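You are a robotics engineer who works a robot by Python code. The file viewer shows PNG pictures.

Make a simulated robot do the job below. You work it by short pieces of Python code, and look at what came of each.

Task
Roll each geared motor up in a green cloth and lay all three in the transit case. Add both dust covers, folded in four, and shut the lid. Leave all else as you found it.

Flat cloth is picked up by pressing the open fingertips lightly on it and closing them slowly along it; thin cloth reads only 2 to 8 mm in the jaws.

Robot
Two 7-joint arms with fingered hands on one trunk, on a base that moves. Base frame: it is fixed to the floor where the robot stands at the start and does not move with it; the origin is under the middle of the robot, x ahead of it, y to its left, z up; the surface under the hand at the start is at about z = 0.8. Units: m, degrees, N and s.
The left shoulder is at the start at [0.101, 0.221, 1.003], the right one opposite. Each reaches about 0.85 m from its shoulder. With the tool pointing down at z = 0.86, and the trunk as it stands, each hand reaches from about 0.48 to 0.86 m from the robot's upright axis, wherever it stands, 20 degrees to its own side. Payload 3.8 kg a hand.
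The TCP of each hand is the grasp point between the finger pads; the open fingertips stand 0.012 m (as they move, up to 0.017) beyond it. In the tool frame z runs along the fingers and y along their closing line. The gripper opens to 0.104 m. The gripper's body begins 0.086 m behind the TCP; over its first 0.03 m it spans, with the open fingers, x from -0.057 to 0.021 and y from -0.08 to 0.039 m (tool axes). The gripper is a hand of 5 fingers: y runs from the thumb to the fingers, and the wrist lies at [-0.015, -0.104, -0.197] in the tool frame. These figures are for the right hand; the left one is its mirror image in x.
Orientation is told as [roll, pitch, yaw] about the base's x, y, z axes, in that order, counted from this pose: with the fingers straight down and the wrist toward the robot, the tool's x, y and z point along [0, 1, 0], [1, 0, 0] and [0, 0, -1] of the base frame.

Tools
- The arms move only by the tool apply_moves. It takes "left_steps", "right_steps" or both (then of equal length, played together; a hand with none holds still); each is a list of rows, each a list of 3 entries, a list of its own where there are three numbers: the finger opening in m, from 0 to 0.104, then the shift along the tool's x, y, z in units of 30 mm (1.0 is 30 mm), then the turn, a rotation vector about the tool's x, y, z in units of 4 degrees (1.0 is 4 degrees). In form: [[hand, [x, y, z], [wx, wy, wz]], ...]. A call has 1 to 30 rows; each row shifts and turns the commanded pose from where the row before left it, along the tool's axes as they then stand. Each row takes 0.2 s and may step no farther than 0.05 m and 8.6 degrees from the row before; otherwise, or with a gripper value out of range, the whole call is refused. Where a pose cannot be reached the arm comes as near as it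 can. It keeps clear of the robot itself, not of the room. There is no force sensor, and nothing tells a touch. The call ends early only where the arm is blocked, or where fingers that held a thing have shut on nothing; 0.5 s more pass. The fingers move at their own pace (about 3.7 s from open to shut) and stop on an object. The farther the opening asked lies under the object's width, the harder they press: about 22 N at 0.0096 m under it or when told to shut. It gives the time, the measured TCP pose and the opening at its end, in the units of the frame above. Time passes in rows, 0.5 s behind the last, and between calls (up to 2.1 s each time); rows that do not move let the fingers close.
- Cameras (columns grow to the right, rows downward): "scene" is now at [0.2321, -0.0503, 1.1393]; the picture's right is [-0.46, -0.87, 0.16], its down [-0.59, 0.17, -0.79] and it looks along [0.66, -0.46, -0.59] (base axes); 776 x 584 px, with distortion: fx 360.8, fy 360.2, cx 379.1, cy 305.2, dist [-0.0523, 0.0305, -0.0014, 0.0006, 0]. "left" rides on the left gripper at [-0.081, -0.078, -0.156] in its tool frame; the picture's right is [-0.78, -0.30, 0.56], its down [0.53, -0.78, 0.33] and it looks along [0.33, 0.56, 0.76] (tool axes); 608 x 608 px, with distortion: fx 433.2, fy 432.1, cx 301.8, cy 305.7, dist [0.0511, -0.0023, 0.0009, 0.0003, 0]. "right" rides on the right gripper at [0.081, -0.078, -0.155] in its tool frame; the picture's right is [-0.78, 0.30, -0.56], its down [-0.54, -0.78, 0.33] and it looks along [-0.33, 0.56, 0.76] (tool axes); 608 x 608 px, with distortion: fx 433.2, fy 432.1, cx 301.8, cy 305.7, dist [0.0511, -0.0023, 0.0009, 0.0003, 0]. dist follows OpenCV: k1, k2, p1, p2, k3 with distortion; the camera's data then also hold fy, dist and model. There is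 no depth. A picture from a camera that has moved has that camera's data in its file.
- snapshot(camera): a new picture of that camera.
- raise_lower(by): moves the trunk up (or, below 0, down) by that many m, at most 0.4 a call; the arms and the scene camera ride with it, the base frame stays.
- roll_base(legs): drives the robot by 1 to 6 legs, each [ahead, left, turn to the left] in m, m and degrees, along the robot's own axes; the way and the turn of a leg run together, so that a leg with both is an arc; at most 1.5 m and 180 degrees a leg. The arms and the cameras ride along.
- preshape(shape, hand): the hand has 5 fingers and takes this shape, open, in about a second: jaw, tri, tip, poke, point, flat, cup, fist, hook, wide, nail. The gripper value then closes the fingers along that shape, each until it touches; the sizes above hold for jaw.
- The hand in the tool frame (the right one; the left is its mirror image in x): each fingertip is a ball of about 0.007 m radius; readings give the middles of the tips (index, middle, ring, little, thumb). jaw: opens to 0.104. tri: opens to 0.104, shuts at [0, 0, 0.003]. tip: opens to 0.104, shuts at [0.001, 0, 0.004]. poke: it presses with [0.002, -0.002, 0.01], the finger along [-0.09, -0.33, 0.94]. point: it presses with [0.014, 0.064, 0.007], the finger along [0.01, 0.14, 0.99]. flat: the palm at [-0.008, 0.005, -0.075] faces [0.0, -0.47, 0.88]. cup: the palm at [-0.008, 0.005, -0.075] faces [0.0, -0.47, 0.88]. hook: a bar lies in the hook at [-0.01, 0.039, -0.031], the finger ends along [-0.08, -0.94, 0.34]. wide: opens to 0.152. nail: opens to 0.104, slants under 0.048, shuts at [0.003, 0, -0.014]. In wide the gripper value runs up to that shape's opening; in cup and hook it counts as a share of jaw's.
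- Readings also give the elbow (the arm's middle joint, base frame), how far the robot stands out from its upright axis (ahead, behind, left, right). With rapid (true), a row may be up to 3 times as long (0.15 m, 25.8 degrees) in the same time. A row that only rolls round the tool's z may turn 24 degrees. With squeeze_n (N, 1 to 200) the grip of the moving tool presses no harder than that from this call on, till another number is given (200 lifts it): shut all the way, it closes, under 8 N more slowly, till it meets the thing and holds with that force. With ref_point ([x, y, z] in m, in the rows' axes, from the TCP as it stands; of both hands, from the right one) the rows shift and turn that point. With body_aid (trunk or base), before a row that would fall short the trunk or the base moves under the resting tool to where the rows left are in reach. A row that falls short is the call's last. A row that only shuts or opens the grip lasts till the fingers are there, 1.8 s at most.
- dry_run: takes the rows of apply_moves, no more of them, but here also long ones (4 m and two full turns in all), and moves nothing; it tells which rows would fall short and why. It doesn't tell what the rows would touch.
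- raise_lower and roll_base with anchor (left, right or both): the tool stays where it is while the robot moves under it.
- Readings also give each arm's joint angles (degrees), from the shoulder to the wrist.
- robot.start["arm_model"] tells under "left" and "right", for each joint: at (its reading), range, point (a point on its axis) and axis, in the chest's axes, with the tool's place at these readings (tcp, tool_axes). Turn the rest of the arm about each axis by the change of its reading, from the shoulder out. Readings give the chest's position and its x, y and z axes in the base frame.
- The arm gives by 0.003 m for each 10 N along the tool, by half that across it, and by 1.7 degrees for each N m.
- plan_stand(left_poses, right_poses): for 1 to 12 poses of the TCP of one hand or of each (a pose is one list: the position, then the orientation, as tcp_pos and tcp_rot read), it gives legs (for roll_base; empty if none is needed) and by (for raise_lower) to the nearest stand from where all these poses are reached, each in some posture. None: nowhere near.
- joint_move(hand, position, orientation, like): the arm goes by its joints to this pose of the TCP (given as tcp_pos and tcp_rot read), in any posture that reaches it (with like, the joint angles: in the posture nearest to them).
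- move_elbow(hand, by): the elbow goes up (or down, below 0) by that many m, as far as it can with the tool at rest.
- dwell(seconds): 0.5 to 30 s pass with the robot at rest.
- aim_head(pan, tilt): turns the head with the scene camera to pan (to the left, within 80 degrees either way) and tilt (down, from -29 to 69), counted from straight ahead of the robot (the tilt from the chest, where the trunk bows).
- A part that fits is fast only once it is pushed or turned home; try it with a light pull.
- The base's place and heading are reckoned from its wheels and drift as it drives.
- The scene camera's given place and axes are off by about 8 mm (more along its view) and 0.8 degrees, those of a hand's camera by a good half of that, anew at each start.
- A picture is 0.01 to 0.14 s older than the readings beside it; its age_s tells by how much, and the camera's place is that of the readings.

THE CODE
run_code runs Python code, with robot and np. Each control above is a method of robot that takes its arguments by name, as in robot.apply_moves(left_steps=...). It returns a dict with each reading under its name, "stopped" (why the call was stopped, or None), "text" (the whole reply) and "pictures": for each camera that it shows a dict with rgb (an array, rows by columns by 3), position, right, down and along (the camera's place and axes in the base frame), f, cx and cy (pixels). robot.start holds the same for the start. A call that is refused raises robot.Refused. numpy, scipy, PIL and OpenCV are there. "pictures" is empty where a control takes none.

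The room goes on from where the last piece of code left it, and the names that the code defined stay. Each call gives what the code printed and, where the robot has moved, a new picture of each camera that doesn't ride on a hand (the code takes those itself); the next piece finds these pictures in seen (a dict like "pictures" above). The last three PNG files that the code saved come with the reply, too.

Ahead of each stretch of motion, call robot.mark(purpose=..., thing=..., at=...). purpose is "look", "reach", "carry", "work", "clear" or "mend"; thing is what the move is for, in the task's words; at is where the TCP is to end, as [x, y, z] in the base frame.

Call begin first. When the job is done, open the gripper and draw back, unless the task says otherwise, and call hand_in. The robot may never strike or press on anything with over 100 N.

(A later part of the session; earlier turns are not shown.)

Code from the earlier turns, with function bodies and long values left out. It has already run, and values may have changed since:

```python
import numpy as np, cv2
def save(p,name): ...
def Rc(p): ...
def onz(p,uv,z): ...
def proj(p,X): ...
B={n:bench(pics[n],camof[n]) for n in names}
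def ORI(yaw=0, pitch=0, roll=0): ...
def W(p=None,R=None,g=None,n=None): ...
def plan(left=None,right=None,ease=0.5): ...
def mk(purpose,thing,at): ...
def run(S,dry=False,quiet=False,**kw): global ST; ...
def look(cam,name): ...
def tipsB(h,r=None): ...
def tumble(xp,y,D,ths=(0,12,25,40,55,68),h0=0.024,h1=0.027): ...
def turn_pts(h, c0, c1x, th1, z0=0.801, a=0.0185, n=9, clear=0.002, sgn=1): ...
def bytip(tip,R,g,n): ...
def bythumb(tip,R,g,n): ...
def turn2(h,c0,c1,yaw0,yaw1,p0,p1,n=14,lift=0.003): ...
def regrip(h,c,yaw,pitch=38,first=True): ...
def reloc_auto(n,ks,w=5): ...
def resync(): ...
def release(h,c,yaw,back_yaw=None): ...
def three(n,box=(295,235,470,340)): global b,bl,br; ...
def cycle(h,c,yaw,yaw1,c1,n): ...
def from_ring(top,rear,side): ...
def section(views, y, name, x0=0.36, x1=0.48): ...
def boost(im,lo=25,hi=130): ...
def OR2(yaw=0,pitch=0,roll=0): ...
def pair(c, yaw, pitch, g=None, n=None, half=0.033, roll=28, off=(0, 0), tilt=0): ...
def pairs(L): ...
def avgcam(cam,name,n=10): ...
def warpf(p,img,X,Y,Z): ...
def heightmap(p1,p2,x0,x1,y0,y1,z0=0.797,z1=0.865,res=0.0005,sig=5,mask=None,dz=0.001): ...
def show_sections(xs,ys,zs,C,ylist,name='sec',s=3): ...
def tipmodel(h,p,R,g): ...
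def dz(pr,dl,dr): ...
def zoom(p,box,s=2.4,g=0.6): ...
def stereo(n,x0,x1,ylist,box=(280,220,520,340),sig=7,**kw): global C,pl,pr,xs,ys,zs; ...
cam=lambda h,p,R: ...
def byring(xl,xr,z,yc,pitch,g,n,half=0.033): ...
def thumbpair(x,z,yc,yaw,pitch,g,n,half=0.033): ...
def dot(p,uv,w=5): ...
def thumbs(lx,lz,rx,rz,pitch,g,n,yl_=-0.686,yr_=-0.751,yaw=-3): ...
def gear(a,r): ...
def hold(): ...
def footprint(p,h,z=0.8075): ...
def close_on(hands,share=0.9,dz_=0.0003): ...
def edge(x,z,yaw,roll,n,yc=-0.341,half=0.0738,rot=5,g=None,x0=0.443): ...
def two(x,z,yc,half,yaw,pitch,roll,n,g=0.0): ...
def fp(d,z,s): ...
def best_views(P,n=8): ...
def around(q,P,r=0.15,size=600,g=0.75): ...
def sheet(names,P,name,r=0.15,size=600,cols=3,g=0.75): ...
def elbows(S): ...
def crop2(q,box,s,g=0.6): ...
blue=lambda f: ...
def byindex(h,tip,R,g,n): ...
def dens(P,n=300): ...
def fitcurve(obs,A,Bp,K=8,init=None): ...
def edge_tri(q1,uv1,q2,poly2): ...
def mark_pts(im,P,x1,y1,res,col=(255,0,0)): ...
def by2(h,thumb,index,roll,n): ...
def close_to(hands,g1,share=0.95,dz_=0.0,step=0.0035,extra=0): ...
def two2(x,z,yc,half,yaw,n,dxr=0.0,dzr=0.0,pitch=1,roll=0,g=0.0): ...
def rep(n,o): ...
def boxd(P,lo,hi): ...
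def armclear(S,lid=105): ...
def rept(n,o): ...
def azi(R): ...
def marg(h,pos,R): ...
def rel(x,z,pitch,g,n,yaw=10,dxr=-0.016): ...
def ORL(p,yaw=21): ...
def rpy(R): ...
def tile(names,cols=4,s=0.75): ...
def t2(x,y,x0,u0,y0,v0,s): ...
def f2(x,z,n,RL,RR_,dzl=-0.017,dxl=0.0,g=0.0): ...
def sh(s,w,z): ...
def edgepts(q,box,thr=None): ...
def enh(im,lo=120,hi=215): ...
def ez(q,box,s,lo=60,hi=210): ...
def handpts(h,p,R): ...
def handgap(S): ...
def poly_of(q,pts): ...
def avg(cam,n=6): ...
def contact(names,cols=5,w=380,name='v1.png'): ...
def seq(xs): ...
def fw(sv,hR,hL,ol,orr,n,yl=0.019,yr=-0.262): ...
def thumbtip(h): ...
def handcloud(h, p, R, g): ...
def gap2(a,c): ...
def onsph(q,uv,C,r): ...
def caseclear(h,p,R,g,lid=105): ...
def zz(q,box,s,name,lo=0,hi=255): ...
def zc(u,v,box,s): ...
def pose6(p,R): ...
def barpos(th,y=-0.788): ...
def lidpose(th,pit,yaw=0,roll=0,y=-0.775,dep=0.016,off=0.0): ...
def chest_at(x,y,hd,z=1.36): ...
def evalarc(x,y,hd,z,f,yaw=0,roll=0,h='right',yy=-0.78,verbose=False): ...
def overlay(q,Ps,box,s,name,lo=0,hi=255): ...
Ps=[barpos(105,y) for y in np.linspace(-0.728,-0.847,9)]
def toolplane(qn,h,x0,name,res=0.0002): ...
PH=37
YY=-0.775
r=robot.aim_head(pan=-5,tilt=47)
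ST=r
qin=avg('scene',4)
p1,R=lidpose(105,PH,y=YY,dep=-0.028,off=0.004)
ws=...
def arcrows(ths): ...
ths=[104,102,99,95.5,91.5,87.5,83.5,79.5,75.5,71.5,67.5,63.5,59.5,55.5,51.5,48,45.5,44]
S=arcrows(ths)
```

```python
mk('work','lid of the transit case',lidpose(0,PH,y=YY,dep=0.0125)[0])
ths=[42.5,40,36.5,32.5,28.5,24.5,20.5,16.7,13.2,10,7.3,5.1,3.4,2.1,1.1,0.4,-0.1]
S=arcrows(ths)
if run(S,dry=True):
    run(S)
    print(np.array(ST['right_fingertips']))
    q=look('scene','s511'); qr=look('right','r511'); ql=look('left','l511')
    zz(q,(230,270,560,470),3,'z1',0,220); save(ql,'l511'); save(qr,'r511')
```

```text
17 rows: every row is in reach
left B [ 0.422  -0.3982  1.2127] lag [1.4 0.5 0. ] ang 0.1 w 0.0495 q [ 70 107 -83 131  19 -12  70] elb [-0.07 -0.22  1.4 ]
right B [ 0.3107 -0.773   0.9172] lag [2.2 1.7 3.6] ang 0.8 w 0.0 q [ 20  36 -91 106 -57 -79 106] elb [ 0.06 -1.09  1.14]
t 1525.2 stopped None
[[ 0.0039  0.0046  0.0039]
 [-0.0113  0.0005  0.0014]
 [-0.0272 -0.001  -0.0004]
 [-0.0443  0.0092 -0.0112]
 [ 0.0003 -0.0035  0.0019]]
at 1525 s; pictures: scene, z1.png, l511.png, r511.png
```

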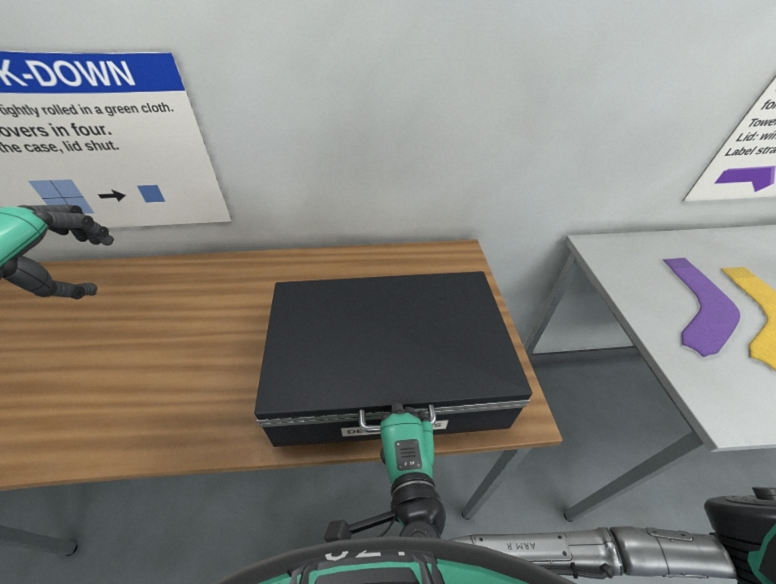

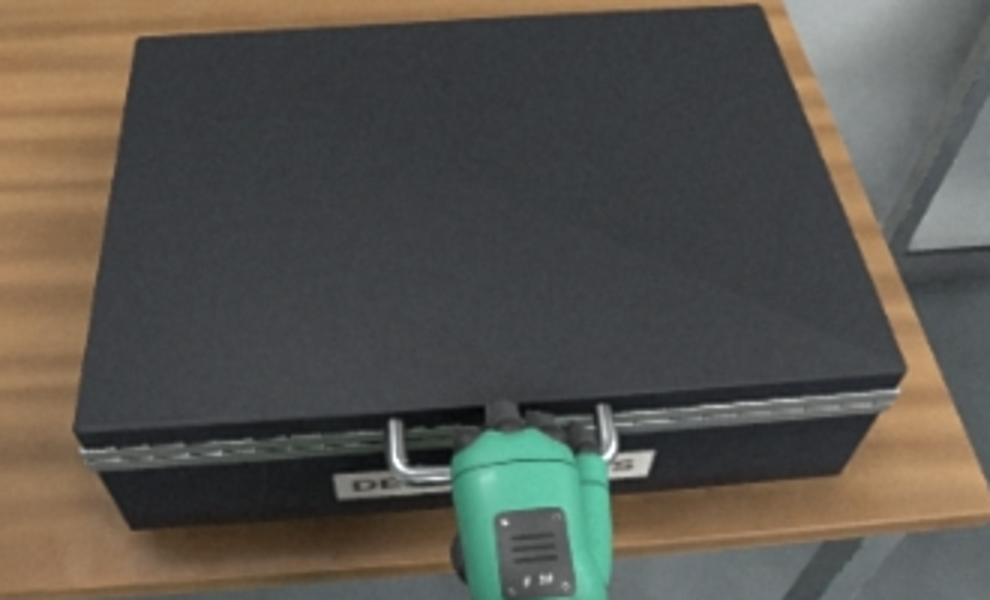

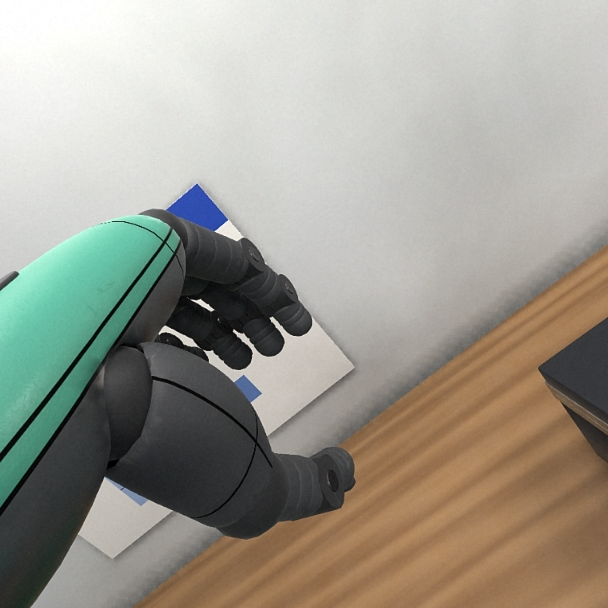

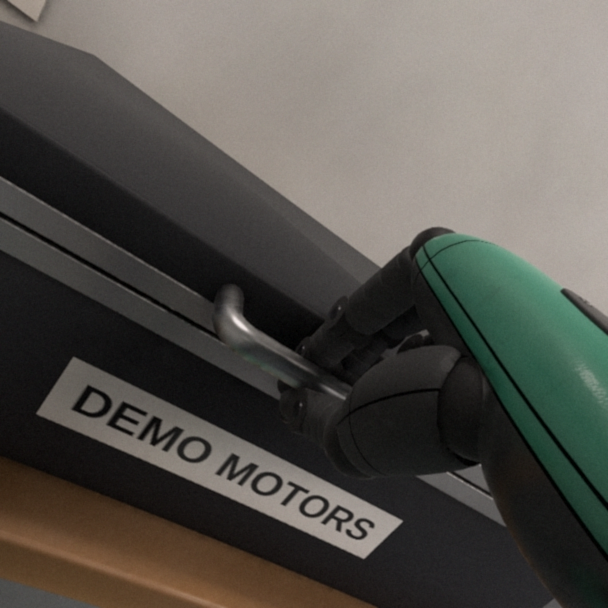

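```python
qra=avg('right',3); qla=avg('left',3)
zz(qra,(0,170,180,350),5,'z1',0,160); zz(qla,(528,350,608,440),10,'z2',0,200)
def onplane(q,uv,ax,val):
    P0=onz(q,uv,q['position'][2]-0.1); d=P0-q['position']; return q['position']+d*(val-q['position'][ax])/d[ax]
# seam profile in the right picture: brightness along a vertical line on the front face
for y in (-0.66,-0.69):
    zs=np.arange(0.89,0.93,0.0005); uv=proj(qra,np.c_[np.full(len(zs),0.331),np.full(len(zs),y),zs]).astype(np.float32)
    v=cv2.remap(qra['rgb'],uv[:,0][None],uv[:,1][None],cv2.INTER_LINEAR)[0].mean(1); print(y,[(round(z,4),int(a)) for z,a in zip(zs,v)][16:64])
```

```text
-0.66 [(np.float64(0.898), 74), (np.float64(0.8985), 74), (np.float64(0.899), 73), (np.float64(0.8995), 74), (np.float64(0.9), 75), (np.float64(0.9005), 75), (np.float64(0.901), 74), (np.float64(0.9015), 73), (np.float64(0.902), 74), (np.float64(0.9025), 75), (np.float64(0.903), 75), (np.float64(0.9035), 74), (np.float64(0.904), 74), (np.float64(0.9045), 74), (np.float64(0.905), 74), (np.float64(0.9055), 73), (np.float64(0.906), 73), (np.float64(0.9065), 74), (np.float64(0.907), 73), (np.float64(0.9075), 76), (np.float64(0.908), 90), (np.float64(0.9085), 90), (np.float64(0.909), 53), (np.float64(0.9095), 20), (np.float64(0.91), 6), (np.float64(0.9105), 11), (np.float64(0.911), 41), (np.float64(0.9115), 68), (np.float64(0.912), 75), (np.float64(0.9125), 75), (np.float64(0.913), 75), (np.float64(0.9135), 75), (np.float64(0.914), 75), (np.float64(0.9145), 75), (np.float64(0.915), 74), (np.float64(0.9155), 75), (np.float64(0.916), 77), (np.float64(0.9165), 75), (np.float64(0.917), 74), (np.float64(0.9175), 74), (np.float64(0.918), 74), (np.float64(0.9185), 74), (np.float64(0.919), 75), (np.float64(0.9195), 73), (np.float64(0.92), 75),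 (np.float64(0.9205), 74), (np.float64(0.921), 73), (np.float64(0.9215), 75)]
-0.69 [(np.float64(0.898), 64), (np.float64(0.8985), 63), (np.float64(0.899), 62), (np.float64(0.8995), 62), (np.float64(0.9), 63), (np.float64(0.9005), 63), (np.float64(0.901), 63), (np.float64(0.9015), 64), (np.float64(0.902), 64), (np.float64(0.9025), 64), (np.float64(0.903), 63), (np.float64(0.9035), 61), (np.float64(0.904), 61), (np.float64(0.9045), 61), (np.float64(0.905), 62), (np.float64(0.9055), 62), (np.float64(0.906), 62), (np.float64(0.9065), 61), (np.float64(0.907), 60), (np.float64(0.9075), 64), (np.float64(0.908), 85), (np.float64(0.9085), 90), (np.float64(0.909), 53), (np.float64(0.9095), 15), (np.float64(0.91), 3), (np.float64(0.9105), 7), (np.float64(0.911), 30), (np.float64(0.9115), 52), (np.float64(0.912), 59), (np.float64(0.9125), 58), (np.float64(0.913), 58), (np.float64(0.9135), 58), (np.float64(0.914), 59), (np.float64(0.9145), 59), (np.float64(0.915), 59), (np.float64(0.9155), 59), (np.float64(0.916), 59), (np.float64(0.9165), 59), (np.float64(0.917), 59), (np.float64(0.9175), 59), (np.float64(0.918), 59), (np.float64(0.9185), 59), (np.float64(0.919), 60), (np.float64(0.9195), 60), (np.float64(0.92), 59), (np.float64(0.9205), 59), (np.float64(0.921), 58), (np.float64(0.9215), 61)]
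at 1525 s; pictures: tmp_left.png, z1.png, z2.png
```

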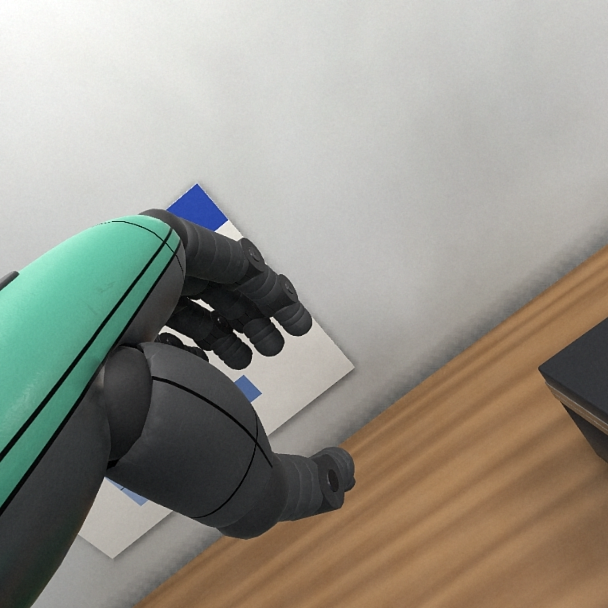

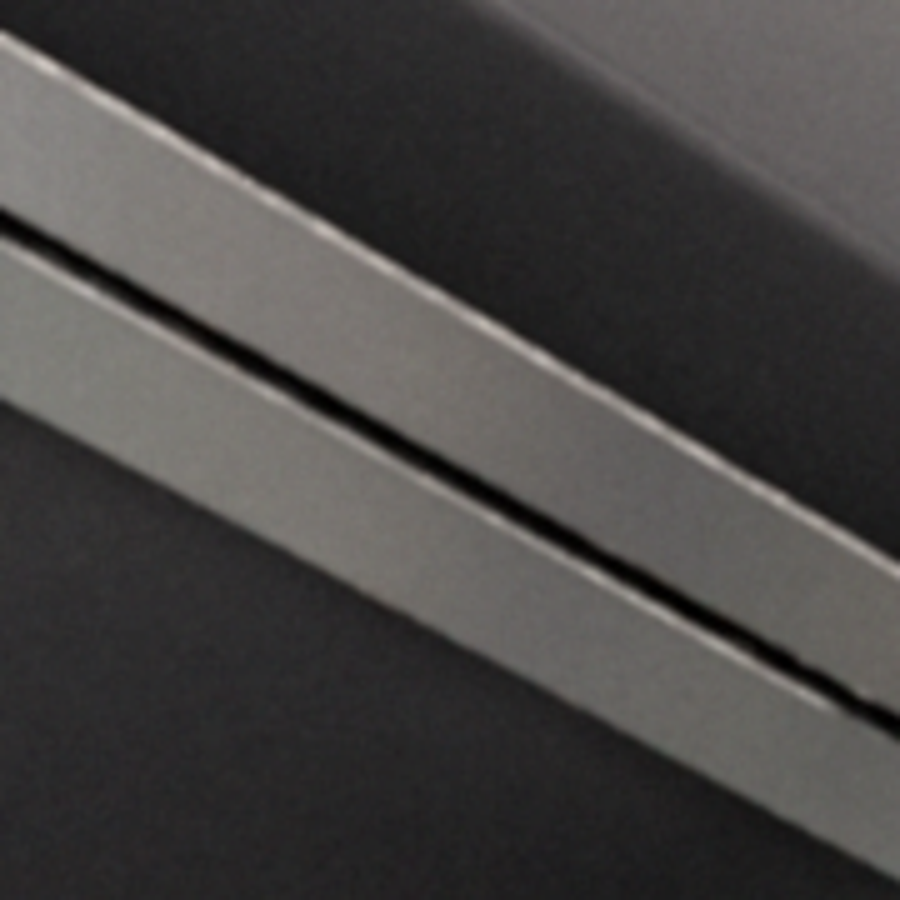

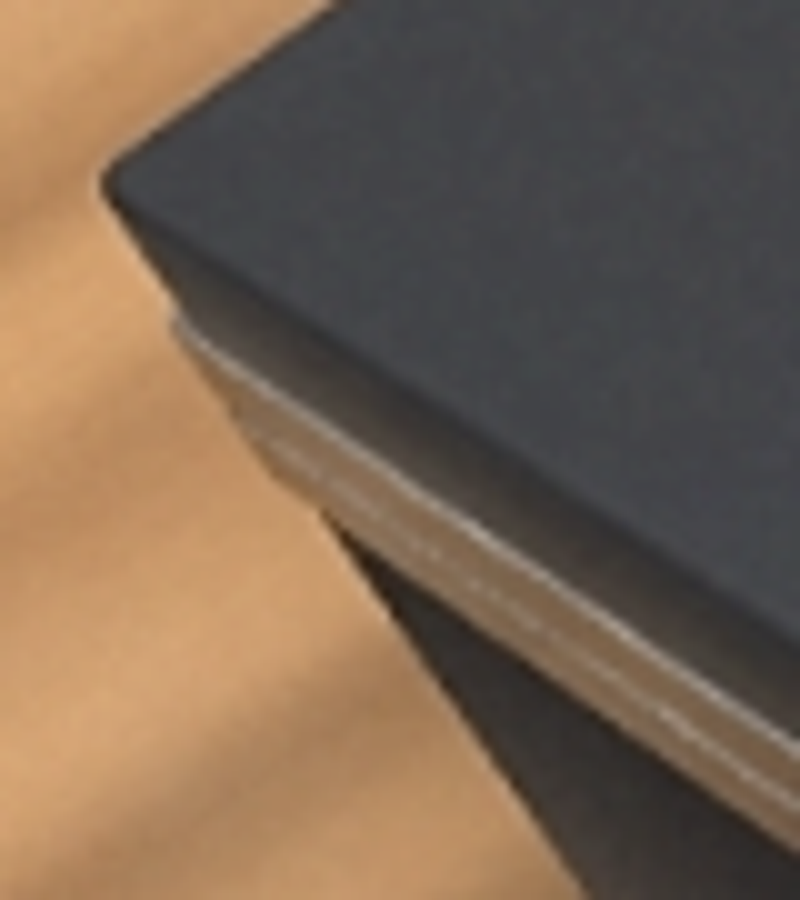

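```python
mk('clear','lid of the transit case',[0.33,-0.97,1.12])
ws=[W(*lidpose(0.1,PH,y=YY,dep=0.0105,off=-0.004),0.014,3),W(*lidpose(0.2,PH,y=YY,dep=0.002,off=-0.004),0.024,3),W(*lidpose(0.3,PH,y=YY,dep=-0.024,off=-0.002),0.032,3),
    W([0.30,-0.83,1.02],ORI(8,32,0),0.055,5),W([0.36,-0.93,1.12],ORI(20,30,0),0.09,7)]
S=plan(right=ws)
if run(S,dry=True):
    elbows(S); run(S)
    q=look('scene','s512'); qr=look('right','r512'); ql=look('left','l512')
    zz(q,(230,250,570,470),3,'z1',0,220); save(ql,'l512'); save(qr,'r512')
```

```text
21 rows: every row is in reach
right elbow zmin 1.13 end [-0.01 -1.24  1.37] margin 1.0 j 3 qend [ 36.  93. -70. 143. -17. -32.  94.]
left B [ 0.4202 -0.3986  1.2133] lag [-0.3  0.2  0.6] ang 0.0 w 0.0495 q [ 69 107 -83 131  19 -12  70] elb [-0.07 -0.22  1.4 ]
right B [ 0.3598 -0.9294  1.1209] lag [-0.3  0.5  0.9] ang 0.1 w 0.0914 q [ 39  93 -73 142 -18 -31  95] elb [-0.01 -1.24  1.37]
t 1530.5 stopped None
at 1531 s; pictures: scene, z1.png, l512.png, r512.png
```

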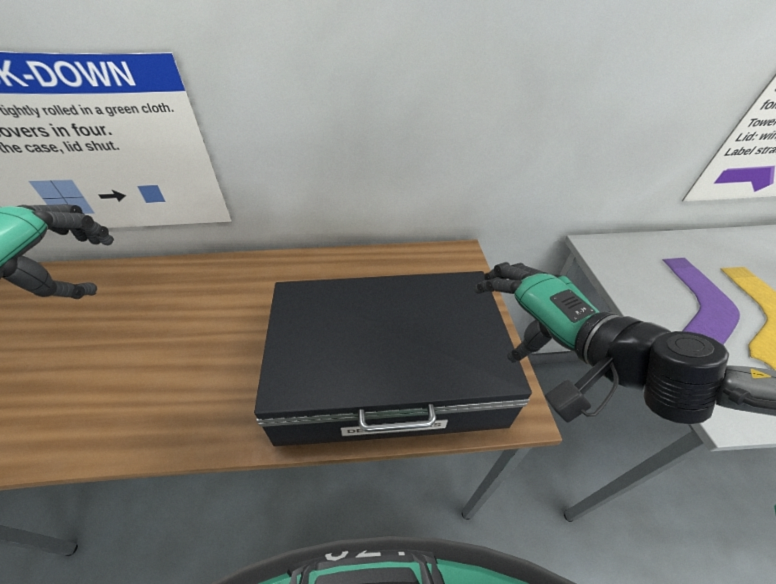

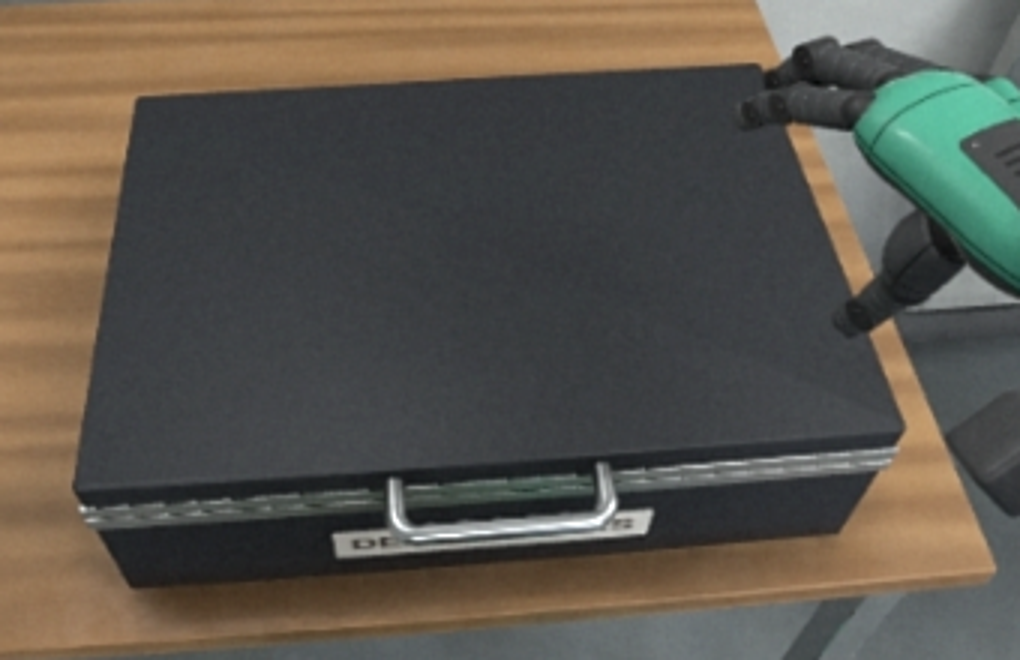

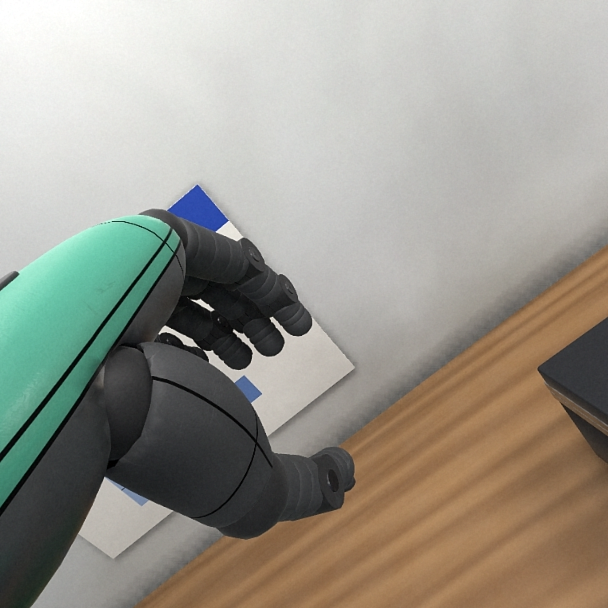

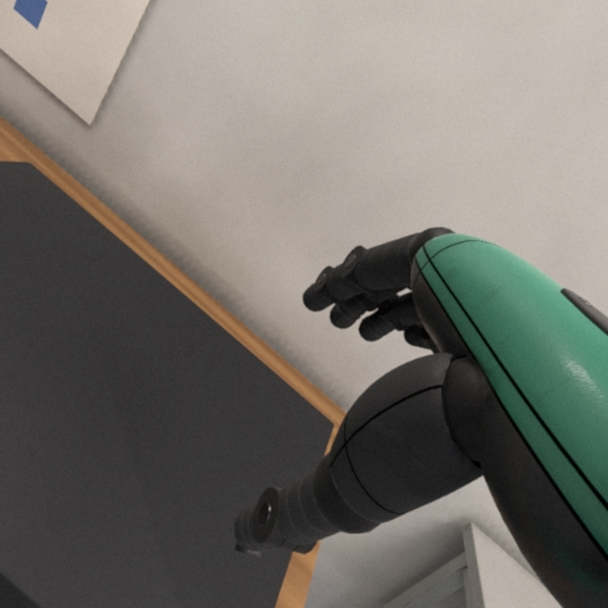

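```python
a=B['s511']['rgb'].astype(np.float32).mean(2); b=B['s512']['rgb'].astype(np.float32).mean(2); c=B['s509']['rgb'].astype(np.float32).mean(2)
for nm,(x0,y0,x1,y1),A_,B_ in (('lid front-left corner, held vs free',(240,395,300,430),a,b),('case foot, open vs shut',(255,432,330,460),c,b)):
    w=np.eye(2,3,dtype=np.float32); cv2.findTransformECC(A_[y0:y1,x0:x1],B_[y0:y1,x0:x1],w,cv2.MOTION_TRANSLATION); print(nm,w[:,2].round(2),'px')
save(B['s0'],'s0'); save(B['s512'],'s512'); print(tipsB('right').round(3)[:,2].min(),tipsB('left').round(3)[:,2].min())
```

```text
lid front-left corner, held vs free [ 0.14 -0.56] px
case foot, open vs shut [0.94 1.01] px
1.091 1.192
at 1531 s; pictures: s0.png, s512.png
```

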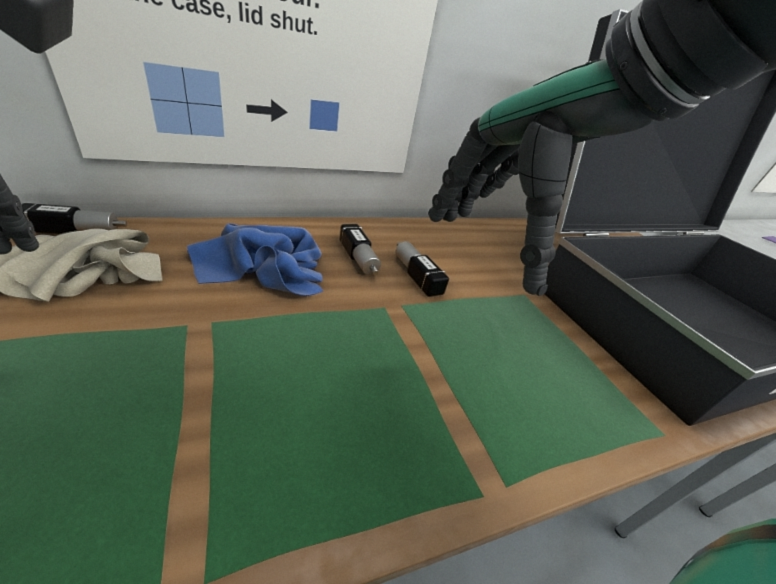

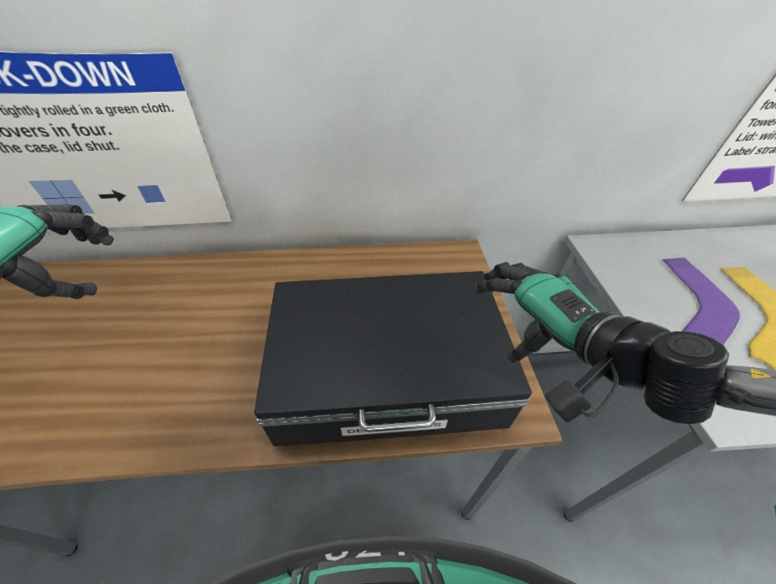

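```python
from skimage.registration import phase_cross_correlation
```

```text
Traceback (most recent call last):
  File "code574", line 1, in <module>
    from skimage.registration import phase_cross_correlation
ModuleNotFoundError: No module named 'skimage'
at 1531 s; pictures: none, as the robot has not moved
```

```python
def sh(A_,B_,box):
    x0,y0,x1,y1=box; w=np.eye(2,3,dtype=np.float32); w[:,2]=(6,6)
    cv2.findTransformECC(A_[y0:y1,x0:x1].copy(),B_[y0-6:y1+6,x0-6:x1+6].copy(),w,cv2.MOTION_TRANSLATION,(cv2.TERM_CRITERIA_EPS|cv2.TERM_CRITERIA_COUNT,200,1e-6),None,3); return (w[:,2]-6).round(2)
for nm,box in (('lid front-left',(245,385,300,416)),('lid back-left (hinge)',(262,272,300,300)),('case foot',(255,434,330,460)),('bench corner',(530,425,575,460)),('label',(336,424,356,440)),('sign',(20,170,180,215))):
    try: print(nm,sh(a,b,box),'| open vs shut',sh(c,b,box) if 'lid' not in nm else '')
    except Exception as e: print(nm,'failed')
```

```text
lid front-left [-0.1  -0.49] | open vs shut 
lid back-left (hinge) [-0.05 -0.14] | open vs shut 
case foot [-0.57 -0.72] | open vs shut [0.81 0.78]
bench corner [-0.42 -0.41] | open vs shut [-0.11 -0.18]
label [-0.2  -0.53] | open vs shut [-0.04 -0.22]
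sign [0.27 0.14] | open vs shut [ 0.08 -0.04]
at 1531 s; pictures: none, as the robot has not moved
```

Request:
hand_in()

```text
Handed in.
```

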